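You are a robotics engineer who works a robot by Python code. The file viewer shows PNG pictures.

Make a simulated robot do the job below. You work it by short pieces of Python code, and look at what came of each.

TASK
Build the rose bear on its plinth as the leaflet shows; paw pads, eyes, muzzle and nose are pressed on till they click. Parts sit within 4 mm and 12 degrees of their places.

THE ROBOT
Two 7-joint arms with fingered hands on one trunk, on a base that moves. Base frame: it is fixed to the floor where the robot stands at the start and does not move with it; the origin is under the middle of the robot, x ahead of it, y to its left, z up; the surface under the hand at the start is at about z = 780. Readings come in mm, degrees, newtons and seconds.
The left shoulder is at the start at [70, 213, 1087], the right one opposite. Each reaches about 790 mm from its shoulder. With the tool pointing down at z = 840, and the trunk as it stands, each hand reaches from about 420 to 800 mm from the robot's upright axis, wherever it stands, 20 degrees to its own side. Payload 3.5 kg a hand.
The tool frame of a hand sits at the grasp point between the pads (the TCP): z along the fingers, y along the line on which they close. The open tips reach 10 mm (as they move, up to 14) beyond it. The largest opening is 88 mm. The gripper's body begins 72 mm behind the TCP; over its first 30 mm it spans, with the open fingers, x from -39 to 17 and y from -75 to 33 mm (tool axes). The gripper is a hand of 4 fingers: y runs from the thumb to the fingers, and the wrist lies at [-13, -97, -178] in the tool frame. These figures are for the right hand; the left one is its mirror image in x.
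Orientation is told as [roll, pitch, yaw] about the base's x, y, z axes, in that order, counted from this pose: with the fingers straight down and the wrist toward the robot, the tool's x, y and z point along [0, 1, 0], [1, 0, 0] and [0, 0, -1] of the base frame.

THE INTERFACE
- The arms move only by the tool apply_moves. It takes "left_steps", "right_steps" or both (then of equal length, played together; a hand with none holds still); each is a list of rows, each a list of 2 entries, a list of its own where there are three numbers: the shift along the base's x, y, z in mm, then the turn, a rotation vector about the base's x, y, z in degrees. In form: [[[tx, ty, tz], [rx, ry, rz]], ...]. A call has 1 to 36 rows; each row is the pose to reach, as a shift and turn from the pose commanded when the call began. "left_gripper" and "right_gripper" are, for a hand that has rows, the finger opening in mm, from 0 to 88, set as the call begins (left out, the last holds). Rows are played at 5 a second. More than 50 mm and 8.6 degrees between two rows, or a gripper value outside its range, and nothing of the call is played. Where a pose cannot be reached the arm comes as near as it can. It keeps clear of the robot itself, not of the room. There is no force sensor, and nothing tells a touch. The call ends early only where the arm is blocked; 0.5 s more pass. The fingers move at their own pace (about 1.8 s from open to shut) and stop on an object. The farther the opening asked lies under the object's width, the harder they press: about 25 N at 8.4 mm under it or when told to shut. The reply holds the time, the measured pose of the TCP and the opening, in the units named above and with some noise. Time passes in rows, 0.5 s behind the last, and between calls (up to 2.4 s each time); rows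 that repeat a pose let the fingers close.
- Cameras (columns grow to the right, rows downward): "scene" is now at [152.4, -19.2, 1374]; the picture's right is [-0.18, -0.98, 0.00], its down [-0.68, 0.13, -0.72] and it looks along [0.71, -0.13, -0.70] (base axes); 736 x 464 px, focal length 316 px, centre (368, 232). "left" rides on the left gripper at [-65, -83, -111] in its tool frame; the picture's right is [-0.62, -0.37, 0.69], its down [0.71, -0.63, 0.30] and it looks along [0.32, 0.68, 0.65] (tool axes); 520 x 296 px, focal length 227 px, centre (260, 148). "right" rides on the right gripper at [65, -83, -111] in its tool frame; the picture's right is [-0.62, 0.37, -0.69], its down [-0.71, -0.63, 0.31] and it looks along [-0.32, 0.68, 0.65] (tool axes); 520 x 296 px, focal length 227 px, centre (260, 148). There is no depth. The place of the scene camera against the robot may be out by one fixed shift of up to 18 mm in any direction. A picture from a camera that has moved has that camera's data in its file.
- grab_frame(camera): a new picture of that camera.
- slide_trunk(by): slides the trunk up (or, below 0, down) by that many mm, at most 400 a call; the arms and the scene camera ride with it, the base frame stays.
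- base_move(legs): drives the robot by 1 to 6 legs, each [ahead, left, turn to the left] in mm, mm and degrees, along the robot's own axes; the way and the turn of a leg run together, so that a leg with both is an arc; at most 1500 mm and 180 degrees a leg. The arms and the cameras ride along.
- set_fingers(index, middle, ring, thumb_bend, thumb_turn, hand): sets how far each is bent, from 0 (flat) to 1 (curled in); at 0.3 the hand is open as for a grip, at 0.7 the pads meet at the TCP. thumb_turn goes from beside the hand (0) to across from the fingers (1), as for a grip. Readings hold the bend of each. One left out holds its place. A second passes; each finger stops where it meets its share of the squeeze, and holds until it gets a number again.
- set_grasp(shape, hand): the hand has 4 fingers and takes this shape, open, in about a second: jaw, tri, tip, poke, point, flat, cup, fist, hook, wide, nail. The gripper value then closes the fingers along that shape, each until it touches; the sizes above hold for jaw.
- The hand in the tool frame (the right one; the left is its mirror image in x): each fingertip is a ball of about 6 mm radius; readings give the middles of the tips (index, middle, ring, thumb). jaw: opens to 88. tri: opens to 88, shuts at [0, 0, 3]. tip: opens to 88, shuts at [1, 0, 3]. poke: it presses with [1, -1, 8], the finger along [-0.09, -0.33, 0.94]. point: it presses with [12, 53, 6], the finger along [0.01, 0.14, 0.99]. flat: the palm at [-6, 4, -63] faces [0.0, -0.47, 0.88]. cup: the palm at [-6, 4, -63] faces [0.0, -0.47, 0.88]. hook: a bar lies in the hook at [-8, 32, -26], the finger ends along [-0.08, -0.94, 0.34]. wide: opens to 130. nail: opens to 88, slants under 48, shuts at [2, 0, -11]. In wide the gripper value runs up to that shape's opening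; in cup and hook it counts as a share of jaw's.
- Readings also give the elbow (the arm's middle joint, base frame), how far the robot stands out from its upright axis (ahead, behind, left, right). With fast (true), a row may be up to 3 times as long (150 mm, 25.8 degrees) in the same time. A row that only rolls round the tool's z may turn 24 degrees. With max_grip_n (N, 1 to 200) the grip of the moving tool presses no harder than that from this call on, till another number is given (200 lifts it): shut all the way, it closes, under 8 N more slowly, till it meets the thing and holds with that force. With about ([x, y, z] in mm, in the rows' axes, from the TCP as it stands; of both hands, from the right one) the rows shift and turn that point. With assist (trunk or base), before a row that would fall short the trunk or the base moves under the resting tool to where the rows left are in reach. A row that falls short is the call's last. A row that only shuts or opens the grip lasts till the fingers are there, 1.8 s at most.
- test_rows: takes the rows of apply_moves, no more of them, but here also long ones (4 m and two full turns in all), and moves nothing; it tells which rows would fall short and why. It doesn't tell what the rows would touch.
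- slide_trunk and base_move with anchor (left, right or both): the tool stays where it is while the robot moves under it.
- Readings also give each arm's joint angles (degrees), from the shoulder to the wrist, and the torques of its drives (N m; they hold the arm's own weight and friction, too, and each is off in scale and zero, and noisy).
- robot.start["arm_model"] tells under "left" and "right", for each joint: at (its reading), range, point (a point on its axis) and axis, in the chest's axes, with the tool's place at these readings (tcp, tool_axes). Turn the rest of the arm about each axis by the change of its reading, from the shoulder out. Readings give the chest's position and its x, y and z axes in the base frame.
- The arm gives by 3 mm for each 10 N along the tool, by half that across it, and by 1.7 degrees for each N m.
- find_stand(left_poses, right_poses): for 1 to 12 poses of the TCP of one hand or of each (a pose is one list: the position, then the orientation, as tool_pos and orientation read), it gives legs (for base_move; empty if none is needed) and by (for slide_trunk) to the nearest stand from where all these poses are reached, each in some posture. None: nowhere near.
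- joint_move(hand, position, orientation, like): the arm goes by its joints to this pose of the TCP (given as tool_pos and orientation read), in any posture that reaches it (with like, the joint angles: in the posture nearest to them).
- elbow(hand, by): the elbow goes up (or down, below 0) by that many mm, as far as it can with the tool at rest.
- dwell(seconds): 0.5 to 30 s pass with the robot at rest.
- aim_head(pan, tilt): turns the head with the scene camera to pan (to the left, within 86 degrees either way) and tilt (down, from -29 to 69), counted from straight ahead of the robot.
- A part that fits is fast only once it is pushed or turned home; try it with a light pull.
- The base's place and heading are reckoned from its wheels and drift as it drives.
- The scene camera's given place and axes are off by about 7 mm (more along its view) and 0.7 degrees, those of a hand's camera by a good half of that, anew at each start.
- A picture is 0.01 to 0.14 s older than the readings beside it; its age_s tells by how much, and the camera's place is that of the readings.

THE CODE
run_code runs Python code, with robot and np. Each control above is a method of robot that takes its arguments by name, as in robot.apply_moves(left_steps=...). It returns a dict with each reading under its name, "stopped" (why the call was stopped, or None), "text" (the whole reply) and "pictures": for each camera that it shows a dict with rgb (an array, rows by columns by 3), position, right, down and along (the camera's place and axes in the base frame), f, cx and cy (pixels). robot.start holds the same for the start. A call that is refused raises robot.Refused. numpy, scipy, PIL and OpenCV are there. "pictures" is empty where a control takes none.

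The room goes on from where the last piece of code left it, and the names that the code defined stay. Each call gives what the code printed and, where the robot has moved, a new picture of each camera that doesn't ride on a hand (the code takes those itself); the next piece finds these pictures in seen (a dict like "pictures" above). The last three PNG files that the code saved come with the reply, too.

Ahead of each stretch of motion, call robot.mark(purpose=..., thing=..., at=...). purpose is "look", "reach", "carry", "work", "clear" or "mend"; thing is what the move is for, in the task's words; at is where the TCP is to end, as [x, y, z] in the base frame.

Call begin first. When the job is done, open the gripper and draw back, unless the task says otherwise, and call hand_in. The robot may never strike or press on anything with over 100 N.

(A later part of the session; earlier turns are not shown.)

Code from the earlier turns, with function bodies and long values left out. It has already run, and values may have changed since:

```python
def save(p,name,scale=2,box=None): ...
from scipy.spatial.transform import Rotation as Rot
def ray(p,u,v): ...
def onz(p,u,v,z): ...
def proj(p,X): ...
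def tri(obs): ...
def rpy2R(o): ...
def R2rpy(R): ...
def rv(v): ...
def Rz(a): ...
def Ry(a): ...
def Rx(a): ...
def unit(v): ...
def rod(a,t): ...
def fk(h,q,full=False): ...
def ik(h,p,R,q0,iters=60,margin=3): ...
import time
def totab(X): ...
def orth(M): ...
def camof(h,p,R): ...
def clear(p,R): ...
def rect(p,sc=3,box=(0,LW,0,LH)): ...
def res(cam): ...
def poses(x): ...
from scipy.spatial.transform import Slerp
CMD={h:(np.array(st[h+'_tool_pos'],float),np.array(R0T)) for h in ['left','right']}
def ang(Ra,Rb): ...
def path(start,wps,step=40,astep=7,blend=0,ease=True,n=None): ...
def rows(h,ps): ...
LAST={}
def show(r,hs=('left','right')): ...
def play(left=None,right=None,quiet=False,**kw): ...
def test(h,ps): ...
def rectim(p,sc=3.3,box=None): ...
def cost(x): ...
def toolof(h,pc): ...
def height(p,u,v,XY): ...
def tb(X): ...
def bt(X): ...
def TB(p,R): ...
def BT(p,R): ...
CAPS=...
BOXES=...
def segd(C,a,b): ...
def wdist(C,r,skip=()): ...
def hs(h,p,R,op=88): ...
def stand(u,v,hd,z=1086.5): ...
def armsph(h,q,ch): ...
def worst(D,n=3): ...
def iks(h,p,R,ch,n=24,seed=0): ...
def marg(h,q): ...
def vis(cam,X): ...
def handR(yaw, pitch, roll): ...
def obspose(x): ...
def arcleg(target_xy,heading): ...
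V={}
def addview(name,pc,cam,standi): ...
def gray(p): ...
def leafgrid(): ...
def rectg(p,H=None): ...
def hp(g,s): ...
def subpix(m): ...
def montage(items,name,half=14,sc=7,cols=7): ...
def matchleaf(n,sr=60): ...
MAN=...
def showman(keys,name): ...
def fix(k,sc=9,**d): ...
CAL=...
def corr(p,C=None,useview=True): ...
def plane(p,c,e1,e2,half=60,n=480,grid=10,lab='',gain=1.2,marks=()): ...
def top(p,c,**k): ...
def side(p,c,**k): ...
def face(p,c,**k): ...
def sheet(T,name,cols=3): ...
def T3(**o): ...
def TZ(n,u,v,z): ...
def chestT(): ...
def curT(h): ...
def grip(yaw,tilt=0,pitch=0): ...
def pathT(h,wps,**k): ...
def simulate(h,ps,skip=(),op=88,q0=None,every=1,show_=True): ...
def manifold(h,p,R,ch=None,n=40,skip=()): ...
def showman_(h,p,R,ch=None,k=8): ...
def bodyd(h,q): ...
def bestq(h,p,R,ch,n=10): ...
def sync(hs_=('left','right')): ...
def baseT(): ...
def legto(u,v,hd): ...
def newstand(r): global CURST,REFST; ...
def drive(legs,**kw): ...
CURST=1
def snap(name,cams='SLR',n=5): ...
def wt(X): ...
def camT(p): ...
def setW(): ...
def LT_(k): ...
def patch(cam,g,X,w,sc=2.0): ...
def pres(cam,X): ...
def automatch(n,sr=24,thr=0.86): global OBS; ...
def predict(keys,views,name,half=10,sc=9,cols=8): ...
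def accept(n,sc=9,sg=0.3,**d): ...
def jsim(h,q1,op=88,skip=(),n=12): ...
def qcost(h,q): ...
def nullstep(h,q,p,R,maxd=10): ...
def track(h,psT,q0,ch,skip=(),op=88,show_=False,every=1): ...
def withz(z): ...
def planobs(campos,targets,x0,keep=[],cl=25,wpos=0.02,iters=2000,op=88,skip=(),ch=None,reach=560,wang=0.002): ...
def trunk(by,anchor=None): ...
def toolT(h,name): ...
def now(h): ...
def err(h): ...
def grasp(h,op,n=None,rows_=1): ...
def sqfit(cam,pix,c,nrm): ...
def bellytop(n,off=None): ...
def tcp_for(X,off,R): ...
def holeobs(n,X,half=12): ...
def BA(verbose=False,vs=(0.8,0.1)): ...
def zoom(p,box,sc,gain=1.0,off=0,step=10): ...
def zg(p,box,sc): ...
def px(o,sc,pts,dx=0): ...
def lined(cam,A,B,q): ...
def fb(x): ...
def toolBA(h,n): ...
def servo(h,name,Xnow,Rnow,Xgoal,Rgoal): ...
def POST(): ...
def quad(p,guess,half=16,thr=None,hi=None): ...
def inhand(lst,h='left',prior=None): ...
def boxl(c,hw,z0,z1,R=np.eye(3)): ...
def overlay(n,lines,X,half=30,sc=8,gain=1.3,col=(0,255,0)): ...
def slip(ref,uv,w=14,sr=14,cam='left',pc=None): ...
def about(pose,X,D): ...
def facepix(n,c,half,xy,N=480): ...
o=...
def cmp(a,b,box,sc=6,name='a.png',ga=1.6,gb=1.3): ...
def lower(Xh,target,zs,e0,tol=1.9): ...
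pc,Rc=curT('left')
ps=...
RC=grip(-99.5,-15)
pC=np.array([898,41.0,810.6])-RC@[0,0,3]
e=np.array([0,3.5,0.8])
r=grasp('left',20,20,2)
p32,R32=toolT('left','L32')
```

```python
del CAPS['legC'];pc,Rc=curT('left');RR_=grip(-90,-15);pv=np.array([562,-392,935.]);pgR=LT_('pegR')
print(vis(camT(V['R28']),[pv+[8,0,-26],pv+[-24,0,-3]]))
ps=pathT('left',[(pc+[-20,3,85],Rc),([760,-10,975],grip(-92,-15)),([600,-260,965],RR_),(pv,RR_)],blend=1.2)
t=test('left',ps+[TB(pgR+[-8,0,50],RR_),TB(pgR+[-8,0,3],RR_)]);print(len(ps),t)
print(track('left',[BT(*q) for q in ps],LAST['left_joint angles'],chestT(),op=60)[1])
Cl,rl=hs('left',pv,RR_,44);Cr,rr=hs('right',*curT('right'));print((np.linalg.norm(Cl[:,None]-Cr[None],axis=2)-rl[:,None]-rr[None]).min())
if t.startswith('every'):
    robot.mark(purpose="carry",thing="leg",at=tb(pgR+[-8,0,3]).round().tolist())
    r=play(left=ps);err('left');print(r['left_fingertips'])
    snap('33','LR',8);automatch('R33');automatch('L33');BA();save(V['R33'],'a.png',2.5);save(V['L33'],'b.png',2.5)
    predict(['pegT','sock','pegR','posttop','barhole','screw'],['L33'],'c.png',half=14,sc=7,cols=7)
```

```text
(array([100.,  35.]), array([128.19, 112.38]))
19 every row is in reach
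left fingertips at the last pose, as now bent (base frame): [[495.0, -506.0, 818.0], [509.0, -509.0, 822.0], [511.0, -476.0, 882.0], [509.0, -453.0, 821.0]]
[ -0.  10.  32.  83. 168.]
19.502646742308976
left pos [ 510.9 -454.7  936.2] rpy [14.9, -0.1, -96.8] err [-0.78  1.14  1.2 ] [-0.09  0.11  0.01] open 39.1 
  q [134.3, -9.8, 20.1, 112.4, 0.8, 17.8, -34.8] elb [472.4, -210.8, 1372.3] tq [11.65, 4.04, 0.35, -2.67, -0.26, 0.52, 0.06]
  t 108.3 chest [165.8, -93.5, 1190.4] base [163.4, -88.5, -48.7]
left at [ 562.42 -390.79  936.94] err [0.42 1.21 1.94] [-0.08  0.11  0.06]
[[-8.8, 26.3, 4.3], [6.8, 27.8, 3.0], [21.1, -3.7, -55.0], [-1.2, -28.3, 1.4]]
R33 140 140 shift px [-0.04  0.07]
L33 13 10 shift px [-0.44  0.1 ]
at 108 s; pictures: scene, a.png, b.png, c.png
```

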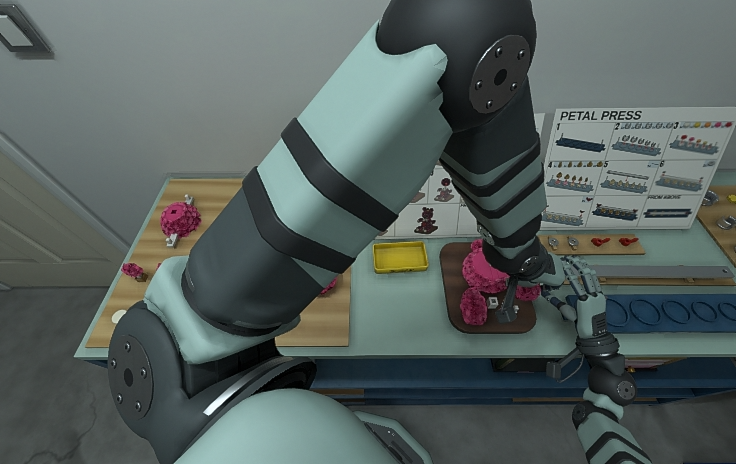

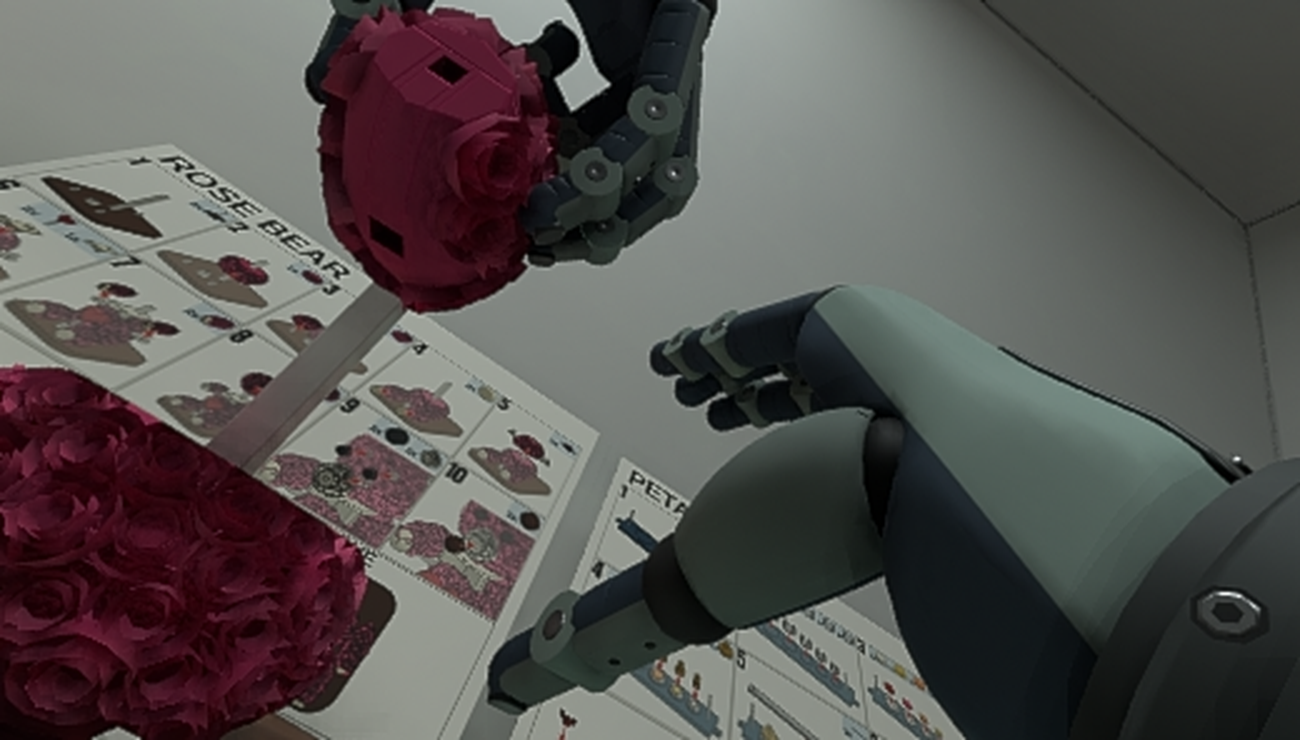

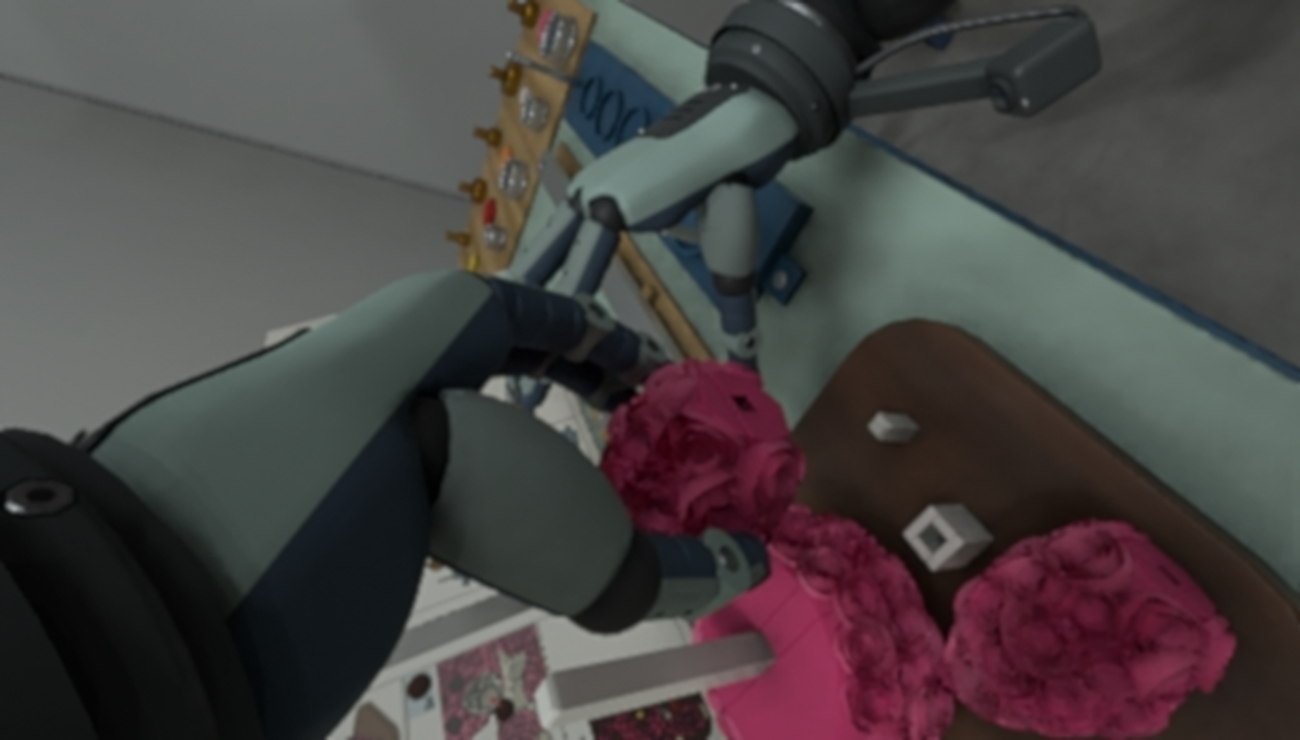

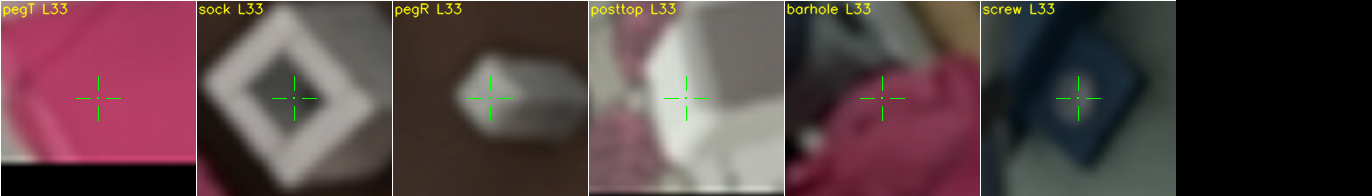

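```python
accept('L33',sc=7,sock=(-6,-3),pegR=(-3,-3),screw=(-6,-1));BA();print(CAL['view']['L33'])
ufR=quad(V['R33'],(179.2,27.8),12).mean(0);ufL=quad(V['L33'],(296.8,161),10).mean(0);print(ufR,ufL)
hf,e_=T3(R33=ufR,L33=ufL);p,R=toolBA('left','L33');print('front hole',hf,e_,R.T@(hf-p),hf-p)
zb=hf[2]-(810.2-787.5)
g=onz(camT(V['R33']),154.8,95,zb);m,s,a=holeobs('R33',g,14);print(p,m,s,a,m-hf)
sheet([top(V['R33'],m,half=10,grid=2,gain=2.8),plane(V['R33'],hf,[0,-1,0],[0,0,1],half=20,grid=2,gain=2.8),plane(V['L33'],hf,[0,-1,0],[0,0,1],half=20,grid=2,gain=1.8)],'a.png')
```

```text
[-0.45  0.62 -0.3   0.05 -0.02 -0.06]
[179.41  27.93] [297.06 161.24]
front hole [ 536.97 -389.6   933.83] [[0.6, 0.1], [0.3, 0.3]] [-24.72  -0.62  -3.73] [-24.85   0.63  -2.76]
[ 561.82 -390.22  936.59] [ 568.27 -391.66  911.13] 8.295362996080472 -2.0485170093756935 [ 31.3   -2.07 -22.7 ]
at 108 s; pictures: a.png
```

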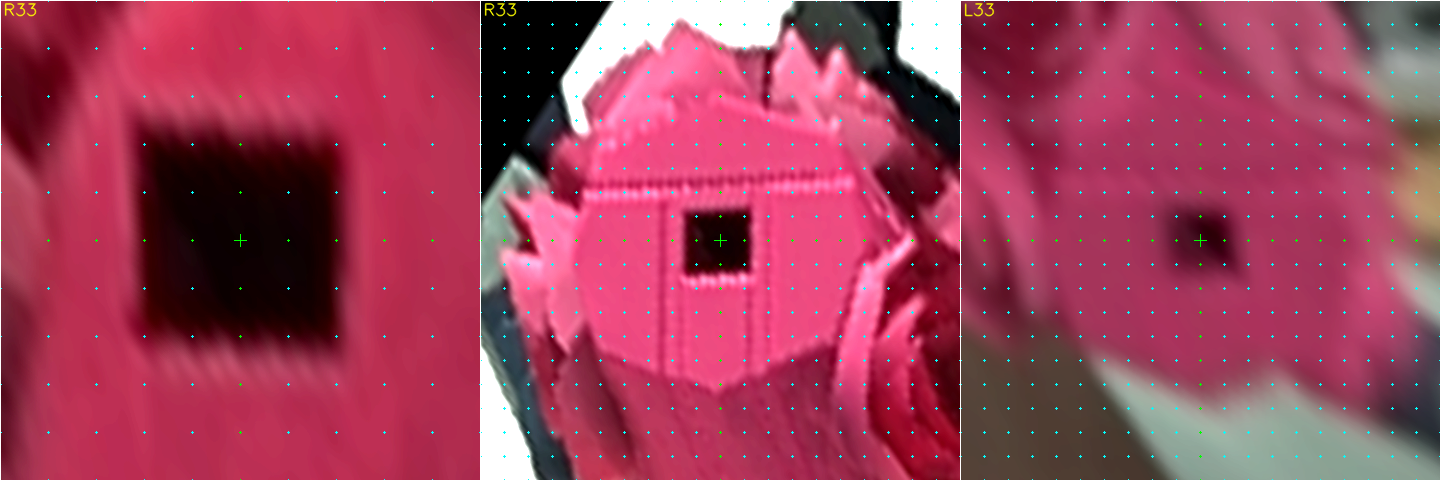

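```python
XhC=np.array([568.3,-391.5,911.2]);offH=R.T@(XhC-p);offF=R.T@(hf-p)
CAPS['legR']=([555,-419,820],[585,-419,820],25)
BOXES.update(table=([470,-1600,745],[1030,510,786]),plinth=([520,-467,780],[747,-281,798]),blue=([515,-1000,780],[760,-528,808]))
RP=grip(-90,-90)
print(worst(wdist(*hs('left',np.array([528,-419,820.]),RP,34),('legR','legL')),5))
t=time.time()
for u0,v0,hd in [(20,-130,-8),(-20,-130,-15),(0,-170,0),(40,-100,-20),(0,-100,-10)]:
  for z in(1000,1087,1190):
    ch=stand(u0,v0,hd,z);o_=[]
    for p_,R_ in [([547,438,808],grip(90)),([547,438,808],grip(0)),([548,369,808],grip(0)),([528,-419,820],RP),([480,-327,820],RP),([528,-327,820],RP)]:
        m,q=bestq('left',np.array(p_,float),R_,ch,8);o_.append(round(m))
    print(u0,v0,hd,z,o_,None if q is None else q.round())
```

```text
[('plinth', 9), ('table', 15), ('shelf', 38), ('blue', 60), ('belly', 63)]
20 -130 -8 1000 [39, 23, 21, 12, 13, 27] [ 53.   6.  83.  99. -57.  45. 119.]
20 -130 -8 1087 [49, 40, 41, 9, 18, 28] [ 42.   5.  84.  86. -54.  30. 122.]
20 -130 -8 1190 [41, 40, 58, -99, 21, 21] [ 34.  -2.  80.  59. -55.  15. 136.]
-20 -130 -15 1000 [41, 20, 21, 22, 15, 30] [ 56.  16.  86. 100. -54.  46. 125.]
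-20 -130 -15 1087 [44, 39, 43, 17, 19, 29] [ 46.  13.  84.  86. -55.  33. 129.]
-20 -130 -15 1190 [30, 29, 51, -99, 26, 27] [ 35.   4.  88.  60. -53.  14. 136.]
0 -170 0 1000 [32, 32, 39, 12, 28, 29] [ 45.   6.  95.  98. -38.  37. 120.]
0 -170 0 1087 [26, 28, 48, 9, 28, 28] [ 39.   5.  91.  85. -41.  23. 123.]
0 -170 0 1190 [-2, -99, 37, -99, 23, 20] [ 33.  -3.  86.  58. -45.   7. 134.]
40 -100 -20 1000 [20, 33, 31, 9, 7, 5] [ 54.   9.  79. 103. -79.  50. 105.]
40 -100 -20 1087 [33, 36, 33, 15, 4, 11] [ 45.   9.  76.  90. -73.  39. 117.]
40 -100 -20 1190 [51, 48, 45, 3, 22, 26] [ 22.   3. 101.  68. -55.   9. 118.]
0 -100 -10 1000 [39, 22, 21, 9, 14, 27] [ 56.   4.  83.  92. -52.  46. 127.]
0 -100 -10 1087 [47, 41, 41, 4, 22, 24] [ 43.   1.  87.  78. -51.  29. 126.]
0 -100 -10 1190 [41, 44, 61, -99, 17, 15] [ 35.  -8.  83.  48. -52.  13. 140.]
at 108 s; pictures: none, as the robot has not moved
```

```python
chP=stand(-20,-135,-13,1060)
keep=[]
for pp in([528,-419,820],[480,-419,820],[480,-400,900]):
    C,r_=hs('left',np.array(pp,float),RP,50);keep+=[(c,c+[0,0,.1],rr+25) for c,rr in zip(C,r_)]
tg=[[535,-419,820],[500,-419,820],[535,-327,820],[500,-327,820],[500,-340,860]]
XO=[planobs([535,-520,915],tg,x0,keep=keep,iters=1500,ch=chP,wpos=0.05,reach=565,wang=0.001) for x0 in ([35,-15,0],[40,-20,-40],[50,-5,-60],[30,-35,20])]
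```

```text
obs [ 533. -519.  916.   18.  -11.   -7.] 1305.4 [('bluepost', 36), ('blue', 46), ('table', 68)] [-500. -500. -500. -500. -500.] [  2. -33.   3. -32. -32.]
    [([81.0, 36.0, 88.0, 46.0, 1.0, -20.0, -101.0], 44)]
obs [ 518. -521.  917.   76.  -35.  -52.] 3.2 [('belly', 25), ('legL', 27), ('legR', 32)] [94. 22. 60. 48. 49.] [123. 112. 207. 196. 174.]
    [([97.0, 20.0, 39.0, 38.0, -35.0, -68.0, -119.0], 36)]
obs [ 523. -524.  915.   80.  -32.  -59.] 2.4 [('belly', 26), ('legL', 36), ('legR', 39)] [91. 22. 59. 62. 60.] [121. 114. 210. 203. 183.]
    [([96.0, 22.0, 44.0, 39.0, -37.0, -72.0, -127.0], 37)]
obs [ 505. -519.  915.   69.  -30.  -42.] 9.9 [('belly', 25), ('post', 28), ('legR', 33)] [101.  24.  71.  25.  22.] [118. 102. 198. 181. 163.]
    [([97.0, 26.0, 56.0, 46.0, -2.0, -63.0, -135.0], 37)]
at 108 s; pictures: none, as the robot has not moved
```

```python
xP=XO[2]+[0,-10,8,0,0,0];poP,RoP=obspose(xP)
def carryover(pose,chfrom,chto):
    D=chto[1]@chfrom[1].T;return chto[0]+D@(pose[0]-chfrom[0]),D@pose[1]
ppark,Rpark=carryover((poP,RoP),chP,chestT());print(ppark)
pgR=LT_('pegR');pn,Rn=servo('left','L33',XhC,Rz(-2.4),[pgR[0],pgR[1],820.5+6],np.eye(3))
pr,Rr=curT('right')
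psR=pathT('right',[(pr+[-45,-60,70],Slerp([0,1],Rot.from_matrix([Rr,Rpark]))(0.25).as_matrix()),(ppark,Rpark)],blend=1)
psL=[CMD['left']]*3+pathT('left',[(pn+[-3,0,45],Rn),(pn,Rn)],blend=0.8,step=24)
print(len(psR),len(psL));n=max(len(psR),len(psL));psL+=[psL[-1]]*(n-len(psL));psR+=[psR[-1]]*(n-len(psR))
def handgap(pl,pr_,opl=50,opr=88):
    Cl,rl=hs('left',*BT(*pl),opl);Cr,rr=hs('right',*BT(*pr_),opr);return (np.linalg.norm(Cl[:,None]-Cr[None],axis=2)-rl[:,None]-rr[None]).min()
print([round(handgap(a,b)) for a,b in zip(psL,psR)])
print(track('right',[BT(*q) for q in psR],LAST['right_joint angles'],chestT(),show_=True,every=2)[1])
print(robot.test_rows(left_steps=rows('left',psL),right_steps=rows('right',psR))['text'])
```

```text
[ 571.98 -584.68 1025.67]
15 9
[23, 28, 35, 42, 49, 60, 70, 81, 88, 90, 93, 97, 100, 104, 105]
0 [ 586. -479.  913.] [ 46.  19.  90.  43. -60. -45. -87.] 0.0 [('legR', 42), ('table', 47)] [('table', 49)] 164
2 [ 562. -512.  952.] [  52.   33.   95.   59.  -38.  -52. -105.] 0.0 [('bluepost', 51), ('blue', 89)] [('table', 108)] 208
4 [ 552. -534.  976.] [  61.   37.   90.   60.  -32.  -58. -112.] 0.0 [('bluepost', 57), ('blue', 117)] [('table', 153)] 226
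6 [ 556. -546.  988.] [  71.   36.   81.   55.  -28.  -63. -117.] 0.0 [('bluepost', 71), ('blue', 135)] [('bluepost', 183)] 231
8 [ 560. -557.  998.] [  80.   34.   72.   51.  -26.  -68. -123.] 0.0 [('bluepost', 90), ('blue', 154)] [('bluepost', 206)] 233
10 [ 565. -568. 1009.] [  88.   31.   65.   48.  -19.  -71. -133.] 0.0 [('bluepost', 113), ('post', 168)] [('bluepost', 232)] 231
12 [ 569. -578. 1020.] [  95.   27.   55.   46.  -16.  -73. -141.] 0.0 [('bluepost', 137), ('post', 175)] [('bluepost', 258)] 226
14 [ 572. -585. 1026.] [  99.   25.   49.   44.  -16.  -73. -144.] 0.0 [('bluepost', 146), ('post', 178)] [('bluepost', 272)] 222
[ -0.  24.  42.  49. 164.]
every row is in reach
left fingertips at the last pose, as now bent (base frame): [[498.0, -508.0, 846.0], [512.0, -510.0, 851.0], [513.0, -478.0, 910.0], [508.0, -453.0, 849.0]]
right fingertips at the last pose, as now bent (base frame): [[498.0, -599.0, 1022.0], [509.0, -599.0, 1032.0], [516.0, -600.0, 1044.0], [497.0, -698.0, 1023.0]]
at 108 s; pictures: scene
```

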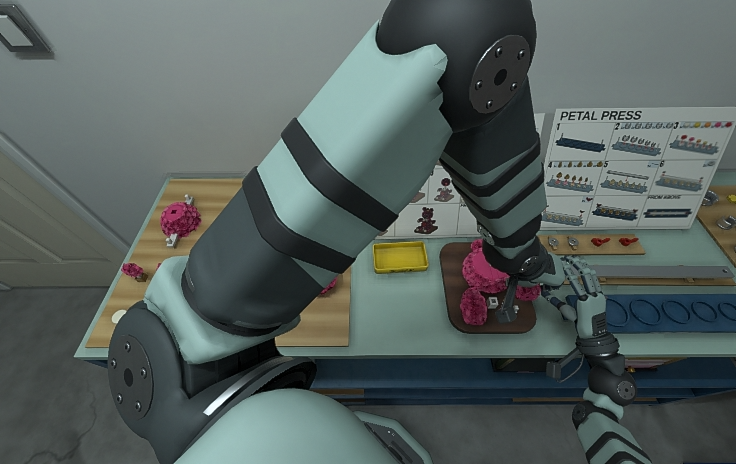

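```python
robot.mark(purpose="carry",thing="leg",at=tb(pn-[0,0,28]).round().tolist())
r=play(left=psL,right=psR);e0=err('left');slip('L33',(280,178),w=16)
snap('34','LR',6);automatch('L34');automatch('R34');BA();save(V['L34'],'b.png',2.5);save(V['R34'],'a.png',2.5)
p,R=toolBA('left','L34');print(p+R@offH,pgR)
sheet([overlay('L34',boxl([*LT_('sock')[:2],0],9.5,797.5,819),LT_('sock'),35,8,2),overlay('L34',boxl([*POST()[:2],0],5.9,860,950),[650,-373,900],50,5.6),overlay('R34',boxl([*pgR[:2],0],3.85,797.5,818),pgR,28,10,2)],'c.png',3)
```

```text
left pos [ 505.8 -480.7  851.7] rpy [15.2, -0.2, -94.1] err [-0.06  2.33  1.4 ] [-0.21 -0.18  0.31] open 38.4 
  q [115.4, -10.2, 24.0, 99.7, 9.9, 23.4, -36.5] elb [498.0, -250.0, 1290.9] tq [13.35, 2.67, 1.49, -2.33, -0.2, 0.44, 0.1]
right pos [ 498.6 -647.7 1025.2] rpy [-46.2, -2.4, 87.5] err [-0.16  0.65 -0.47] [ 0.1   0.23 -0.14] open 87.5 
  q [86.2, 16.2, 52.7, 17.3, -57.5, -85.3, -105.9] elb [192.9, -542.0, 1155.3] tq [15.19, -0.67, 2.68, -2.49, -0.39, 0.46, -0.03]
  t 112.6 chest [165.7, -94.7, 1191.3] base [163.4, -88.5, -48.7]
left at [ 559.27 -417.56  851.98] err [-0.17  2.12  1.68] [-0.14 -0.17  0.15]
slip px [-0.85  2.16] 0.88
L34 few 1
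R34 164 157 shift px [0.19 0.35]
[ 565.95 -418.59  826.62] [ 565.8  -418.91  819.19]
at 113 s; pictures: scene, b.png, a.png, c.png
```

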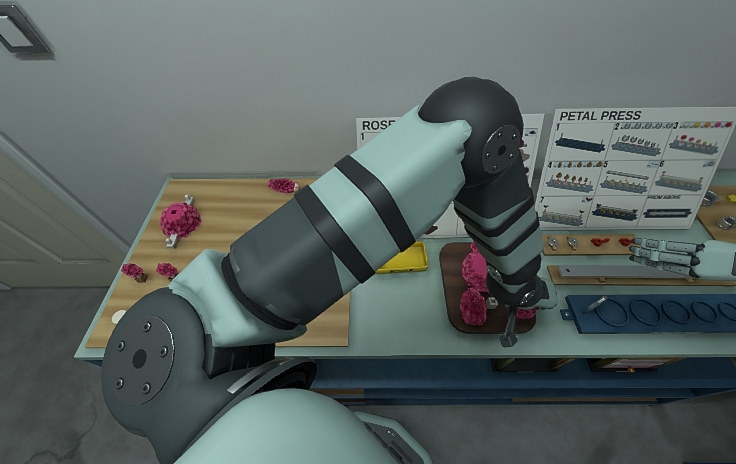

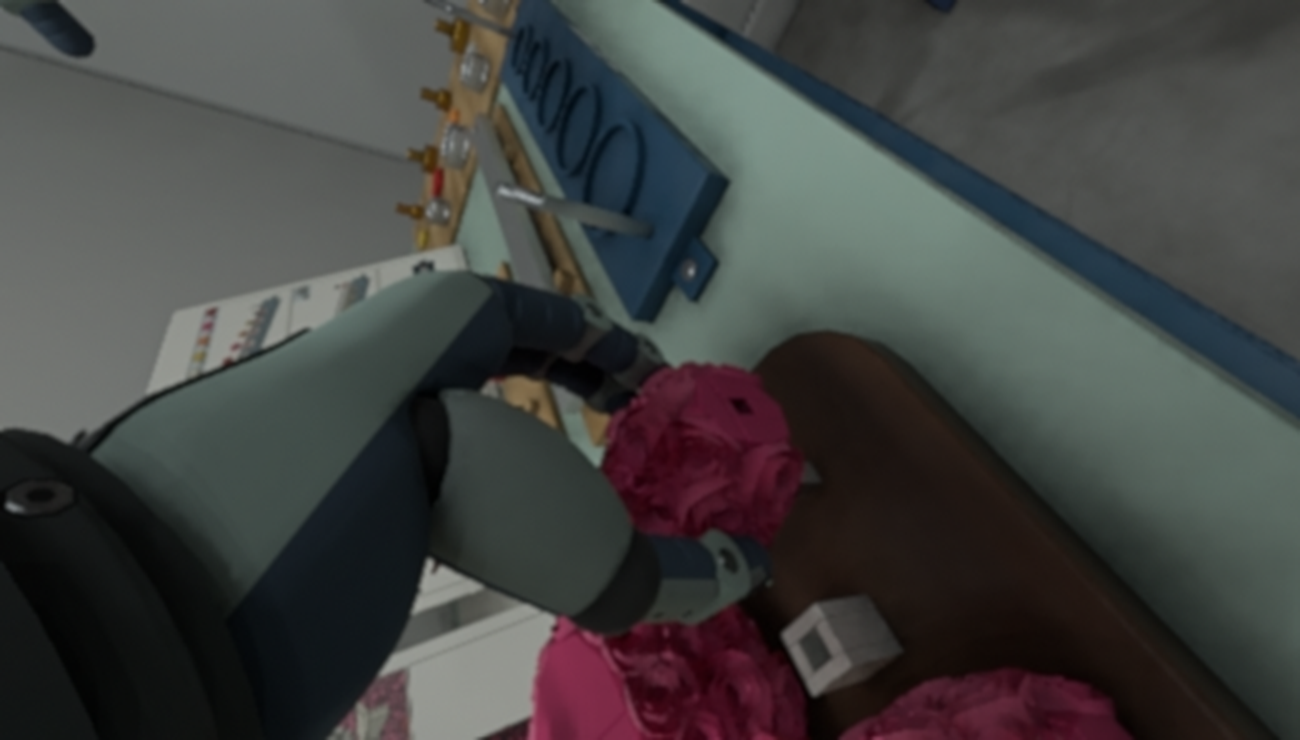

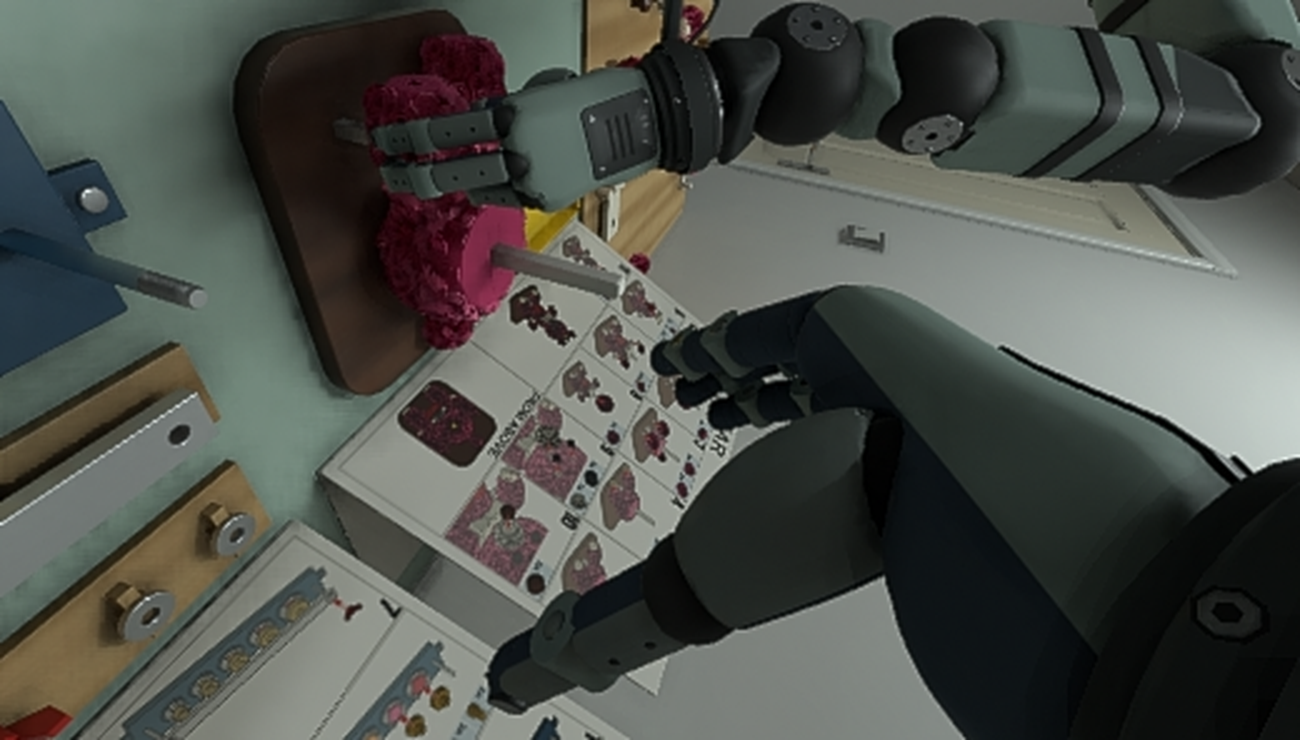

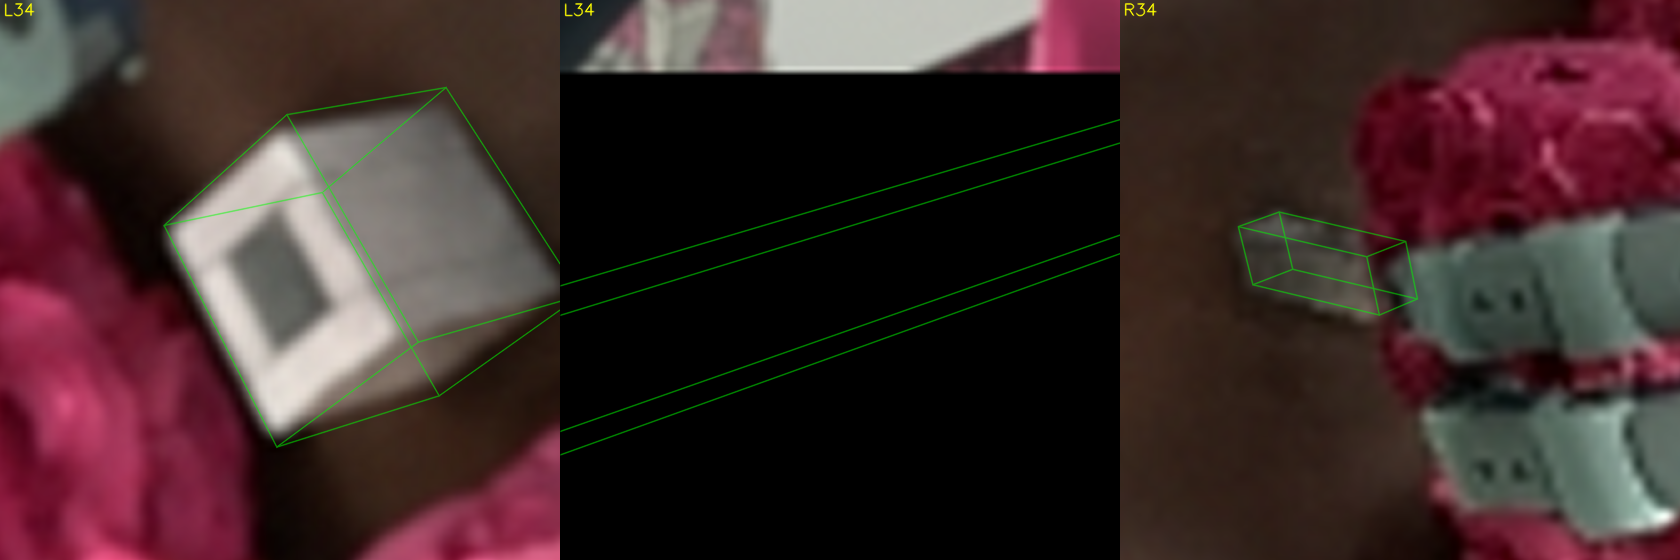

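```python
Xh=p+R@offH
ok=lower(Xh,pgR,[(823,820,817,814.5),(809,803,798.5,795.5)],e0);slip('L34',(280,178),w=16)
```

```text
left at [ 559.12 -419.57  838.75] err [-0.2   0.42  0.58] [-0.13 -0.1   0.08]
  tq [13.58, 3.22, 0.66, -1.41, 0.11, 0.24, 0.01] height 813.4004095382976
left at [ 556.59 -419.65  822.13] err [-2.73  0.35  2.95] [-0.25 -0.11 -0.05]
  tq [12.22, 2.95, -0.75, -1.21, 0.82, 0.23, 0.0] height 796.772587334335
slip px [ 0.94 -0.78] 0.91
at 115 s; pictures: scene
```

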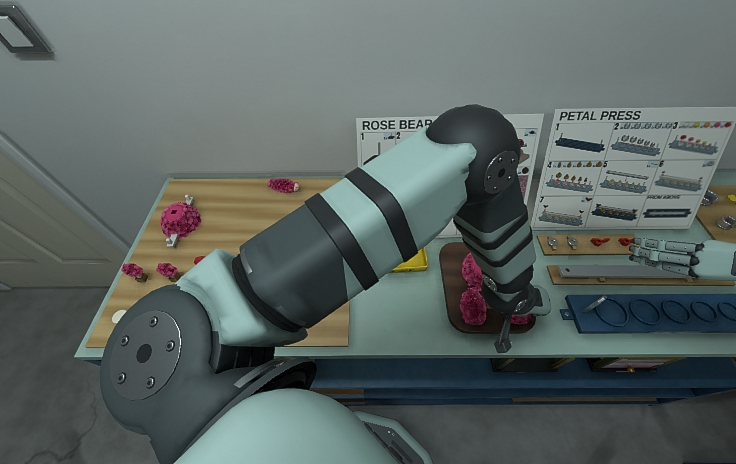

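```python
pc,Rc=curT('left')
robot.mark(purpose="clear",thing="leg",at=tb(pc+[-25,0,70]).round().tolist())
r=play(left=[TB(pc+[-2,-1,1],Rc),TB(pc+[-2.5,-1.5,3],Rc)],left_gripper=54,quiet=True);print(r['left_opening'])
r=play(left=pathT('left',[(pc+[-10,-1.5,45],Rc),(pc+[-25,5,75],Rc)],step=30,blend=0.6));err('left')
snap('35',n=8)
for n in('L35','R35','S35'):automatch(n)
BA();save(V['L35'],'b.png',2.5)
fR=np.array([565.8-31.3,-418.9,820.2]);fL=np.array([565.7-31.3,-327.4,820.2])
sheet([plane(V['L35'],fR,[0,-1,0],[0,0,1],half=20,grid=2,gain=1.8),plane(V['L35'],fL,[0,-1,0],[0,0,1],half=20,grid=2,gain=1.8),side(V['R35'],fR+[31,0,0],half=55,gain=2)],'a.png')
predict(['sock','screw','posttop','barhole'],['L35','R35'],'c.png',half=14,sc=7,cols=8)
```

```text
50.1
left pos [ 482.1 -472.6  895.6] rpy [15.1, -0.2, -94.3] err [0.66 2.81 1.42] [-0.21 -0.08  0.11] open 55.5 
  q [124.2, -10.9, 28.8, 107.3, 13.9, 22.4, -31.1] elb [482.2, -235.4, 1334.0] tq [12.91, 3.69, 1.67, -2.81, -0.04, 0.37, 0.12]
  t 117.7 chest [165.9, -94.9, 1192.1] base [163.4, -88.5, -48.7]
left at [ 533.92 -411.92  895.67] err [-0.4   3.07  1.49] [-0.07 -0.1   0.  ]
L35 few 4
R35 166 160 shift px [0.1  0.17]
S35 few 4
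at 118 s; pictures: scene, b.png, a.png, c.png
```

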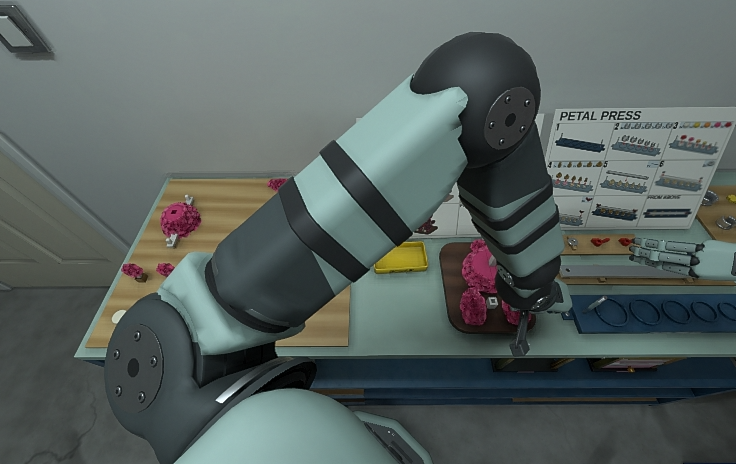

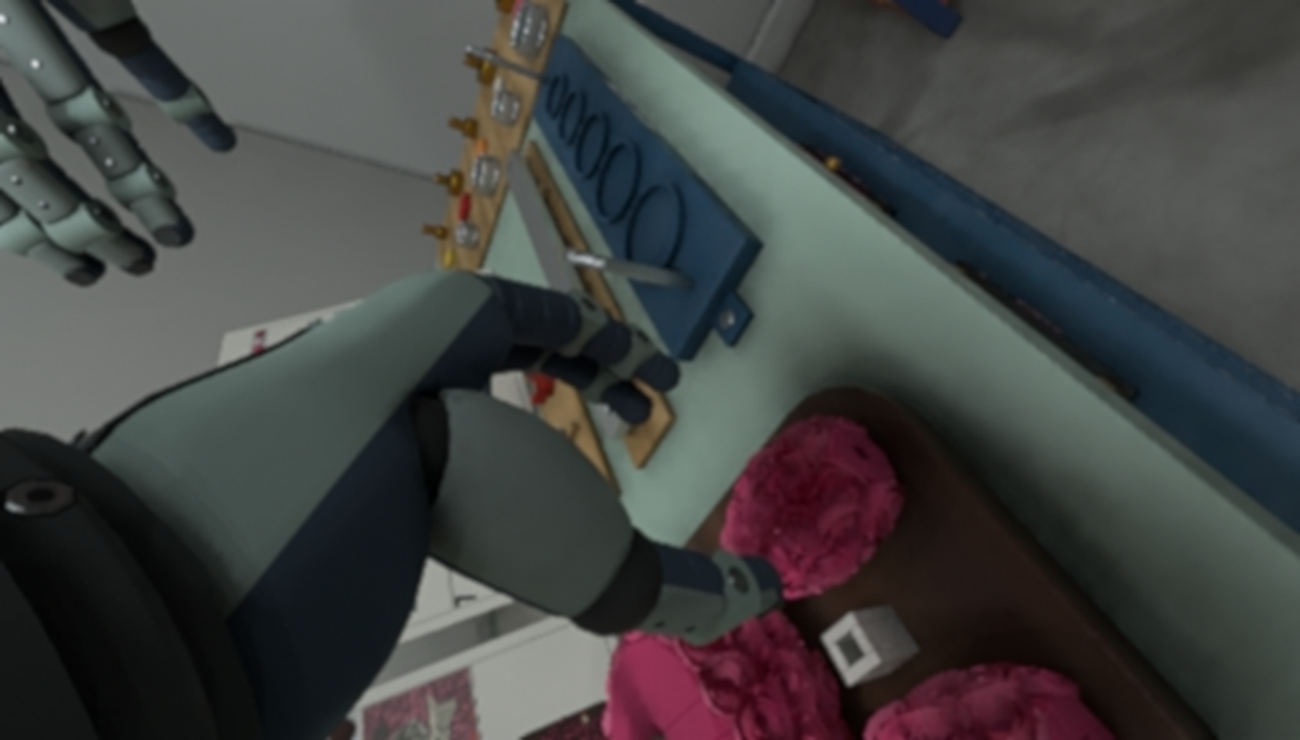

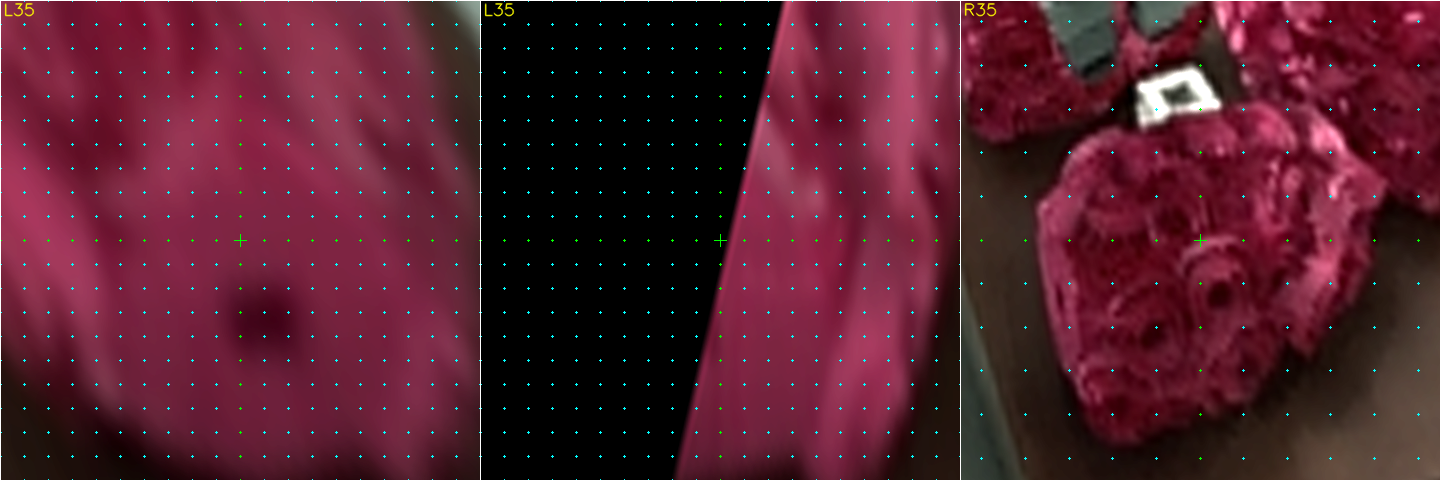

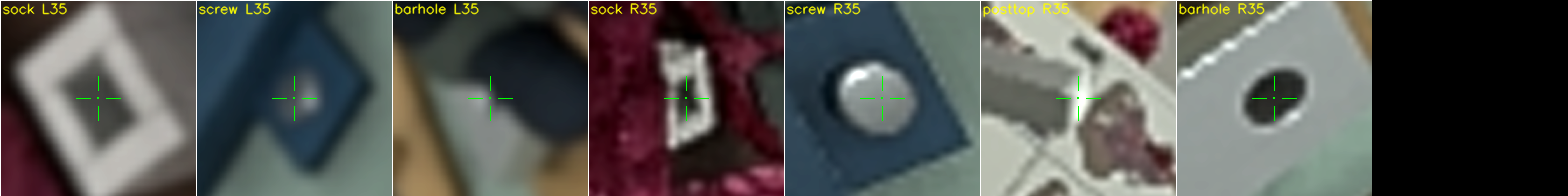

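```python
accept('L35',sc=7,sock=(0,2),screw=(5,-2));accept('R35',sc=7,sock=(0,-2),screw=(-4,0),barhole=(1,-1))
leg=legto(-20,-135,-13);print(leg)
robot.mark(purpose="reach",thing="paw pad",at=tb([548,369,808]).round().tolist())
r=drive([leg])
snap('36',n=6)
for n in('S36','L36','R36'):automatch(n,sr=40)
BA();print(CAL['stand'][CURST],baseT(),curT('left')[0],curT('right')[0]);save(V['L36'],'b.png',2.5);save(V['R36'],'a.png',2.5)
```

```text
[-144.7, -147.4, 29.02]
left pos [ 425.  -313.6  894.5] rpy [15.1, -0.2, -65.5] err [ 0.2  -0.02 -0.67] [-0.07 -0.07  0.09] open 55.5 
  q [124.2, -10.9, 28.7, 107.1, 13.9, 22.3, -31.2] elb [312.7, -103.5, 1332.4] tq [12.1, 3.69, 1.34, -2.57, -0.16, 0.41, 0.07]
right pos [ 523.4 -457.4 1023.4] rpy [-46.2, -2.5, 116.4] err [-1.29 -0.5  -3.65] [-0.18  0.24  0.03] open 87.5 
  q [86.2, 16.2, 52.8, 17.2, -57.2, -85.3, -106.1] elb [205.5, -510.4, 1157.1] tq [15.09, -0.61, 2.67, -2.59, -0.5, 0.48, 0.03]
  t 120.2 chest [-35.4, -134.7, 1191.3] base [-38.0, -130.6, -20.0]
[689.0, 265.0, 274.0, 366.0]
S36 161 159 shift px [0.99 1.15]
L36 18 12 shift px [ 0.67 -2.54]
R36 40 38 shift px [-0.54  0.53]
[1.38 1.73 0.33] (array([ -20.43, -138.12, 1191.31]), np.float64(-12.75733577235253)) [ 461.33 -259.3   895.17] [ 578.46 -388.92 1027.05]
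at 120 s; pictures: scene, b.png, a.png
```

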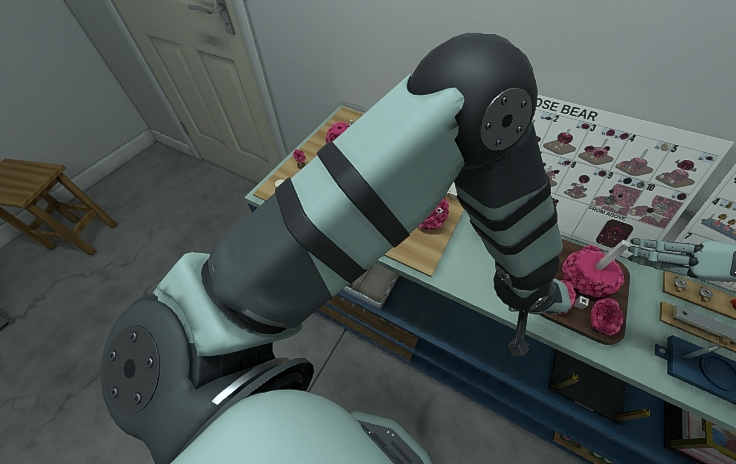

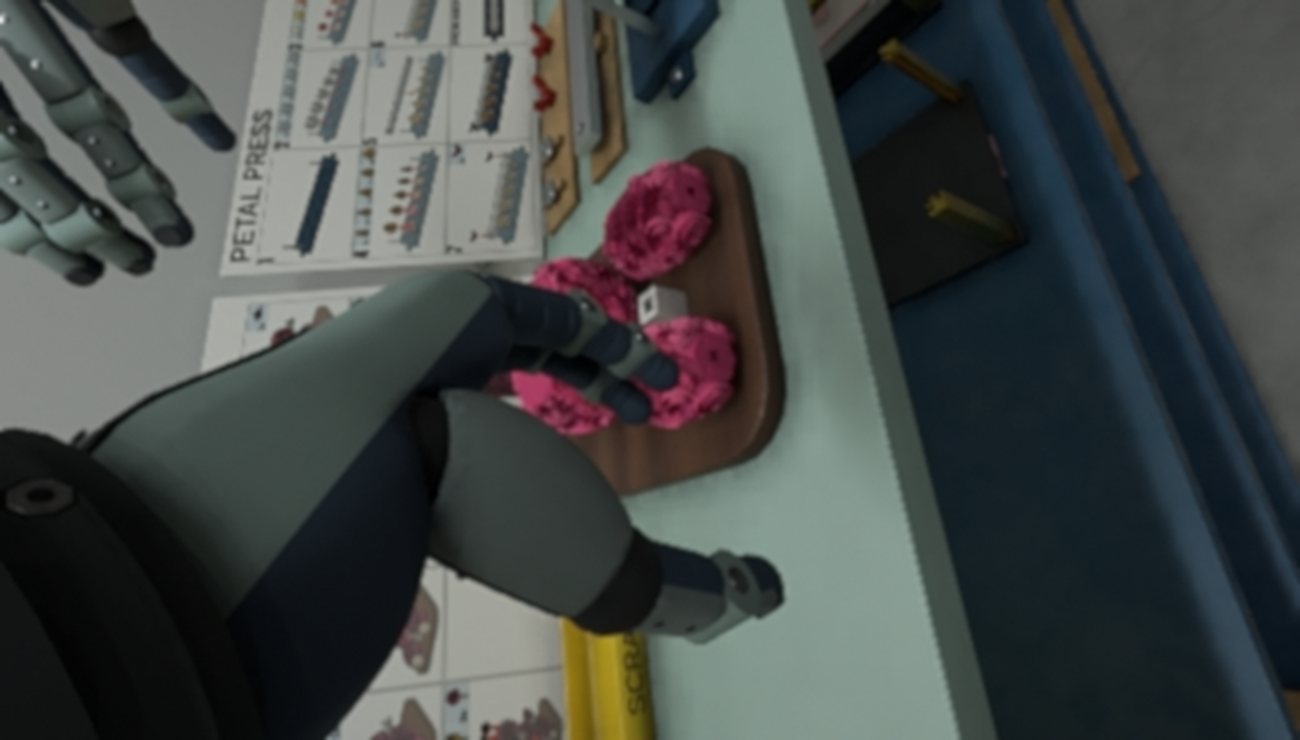

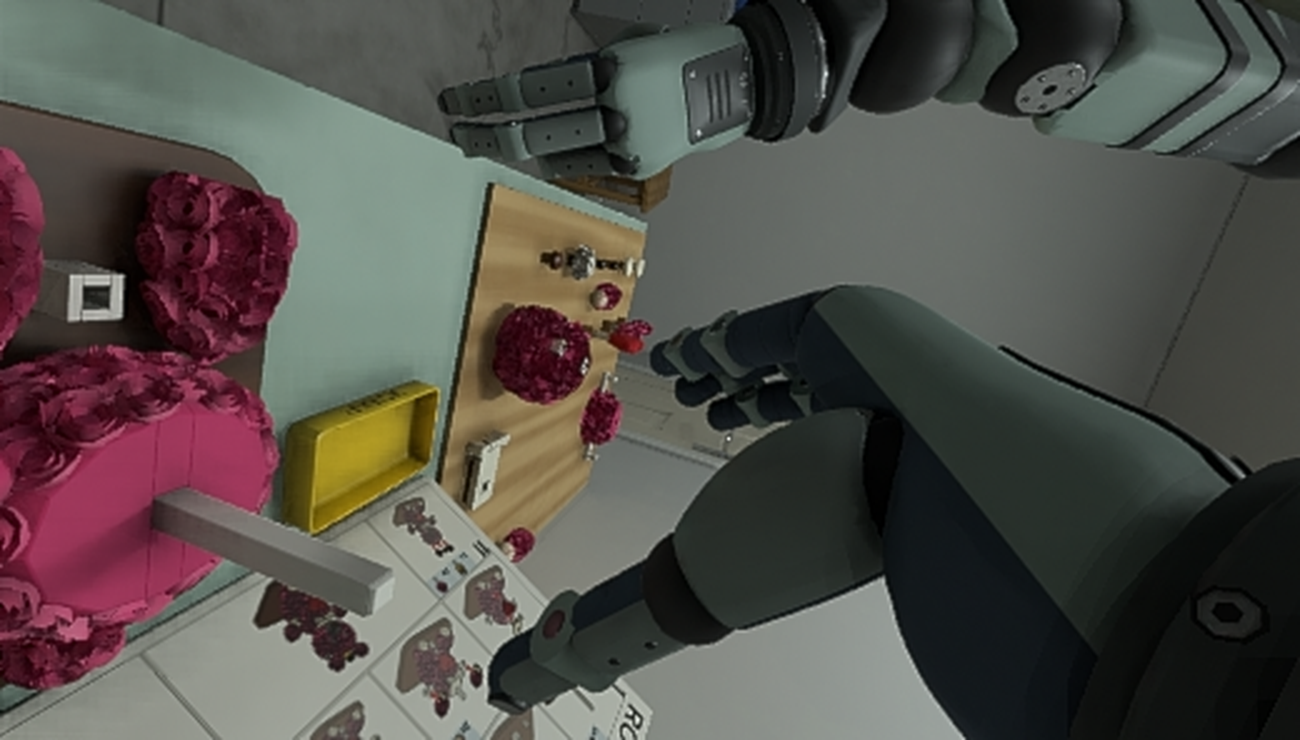

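```python
for k in('pad1','pad2','eye1','eye2','nose','muzhole'):print(k,LT_(k))
p2_=LT_('pad2')
sheet([side(V['R1'],p2_,half=30,grid=5,gain=1.3),side(V['S0'],p2_,half=30,grid=5,gain=1.3),top(V['S2'],p2_,half=30,grid=5,gain=1.3),side(V['R36'],p2_,half=30,grid=5,gain=1.3),plane(V['L36'],fL,[0,-1,0],[0,0,1],half=20,grid=2,gain=1.8),plane(V['S36'],fR,[0,-1,0],[0,0,1],half=20,grid=2,gain=1.8)],'a.png')
predict(['sock','screw','posttop','barhole','bowhole','headtop','nose'],['L36','R36','S36'],'c.png',half=14,sc=7,cols=8)
```

```text
pad1 [545.88 440.21 808.85]
pad2 [547.68 371.05 808.17]
eye1 [549.23 291.94 805.59]
eye2 [549.22 231.08 806.01]
nose [550.63  71.   805.61]
muzhole [549.84 150.83 819.98]
at 120 s; pictures: a.png, c.png
```

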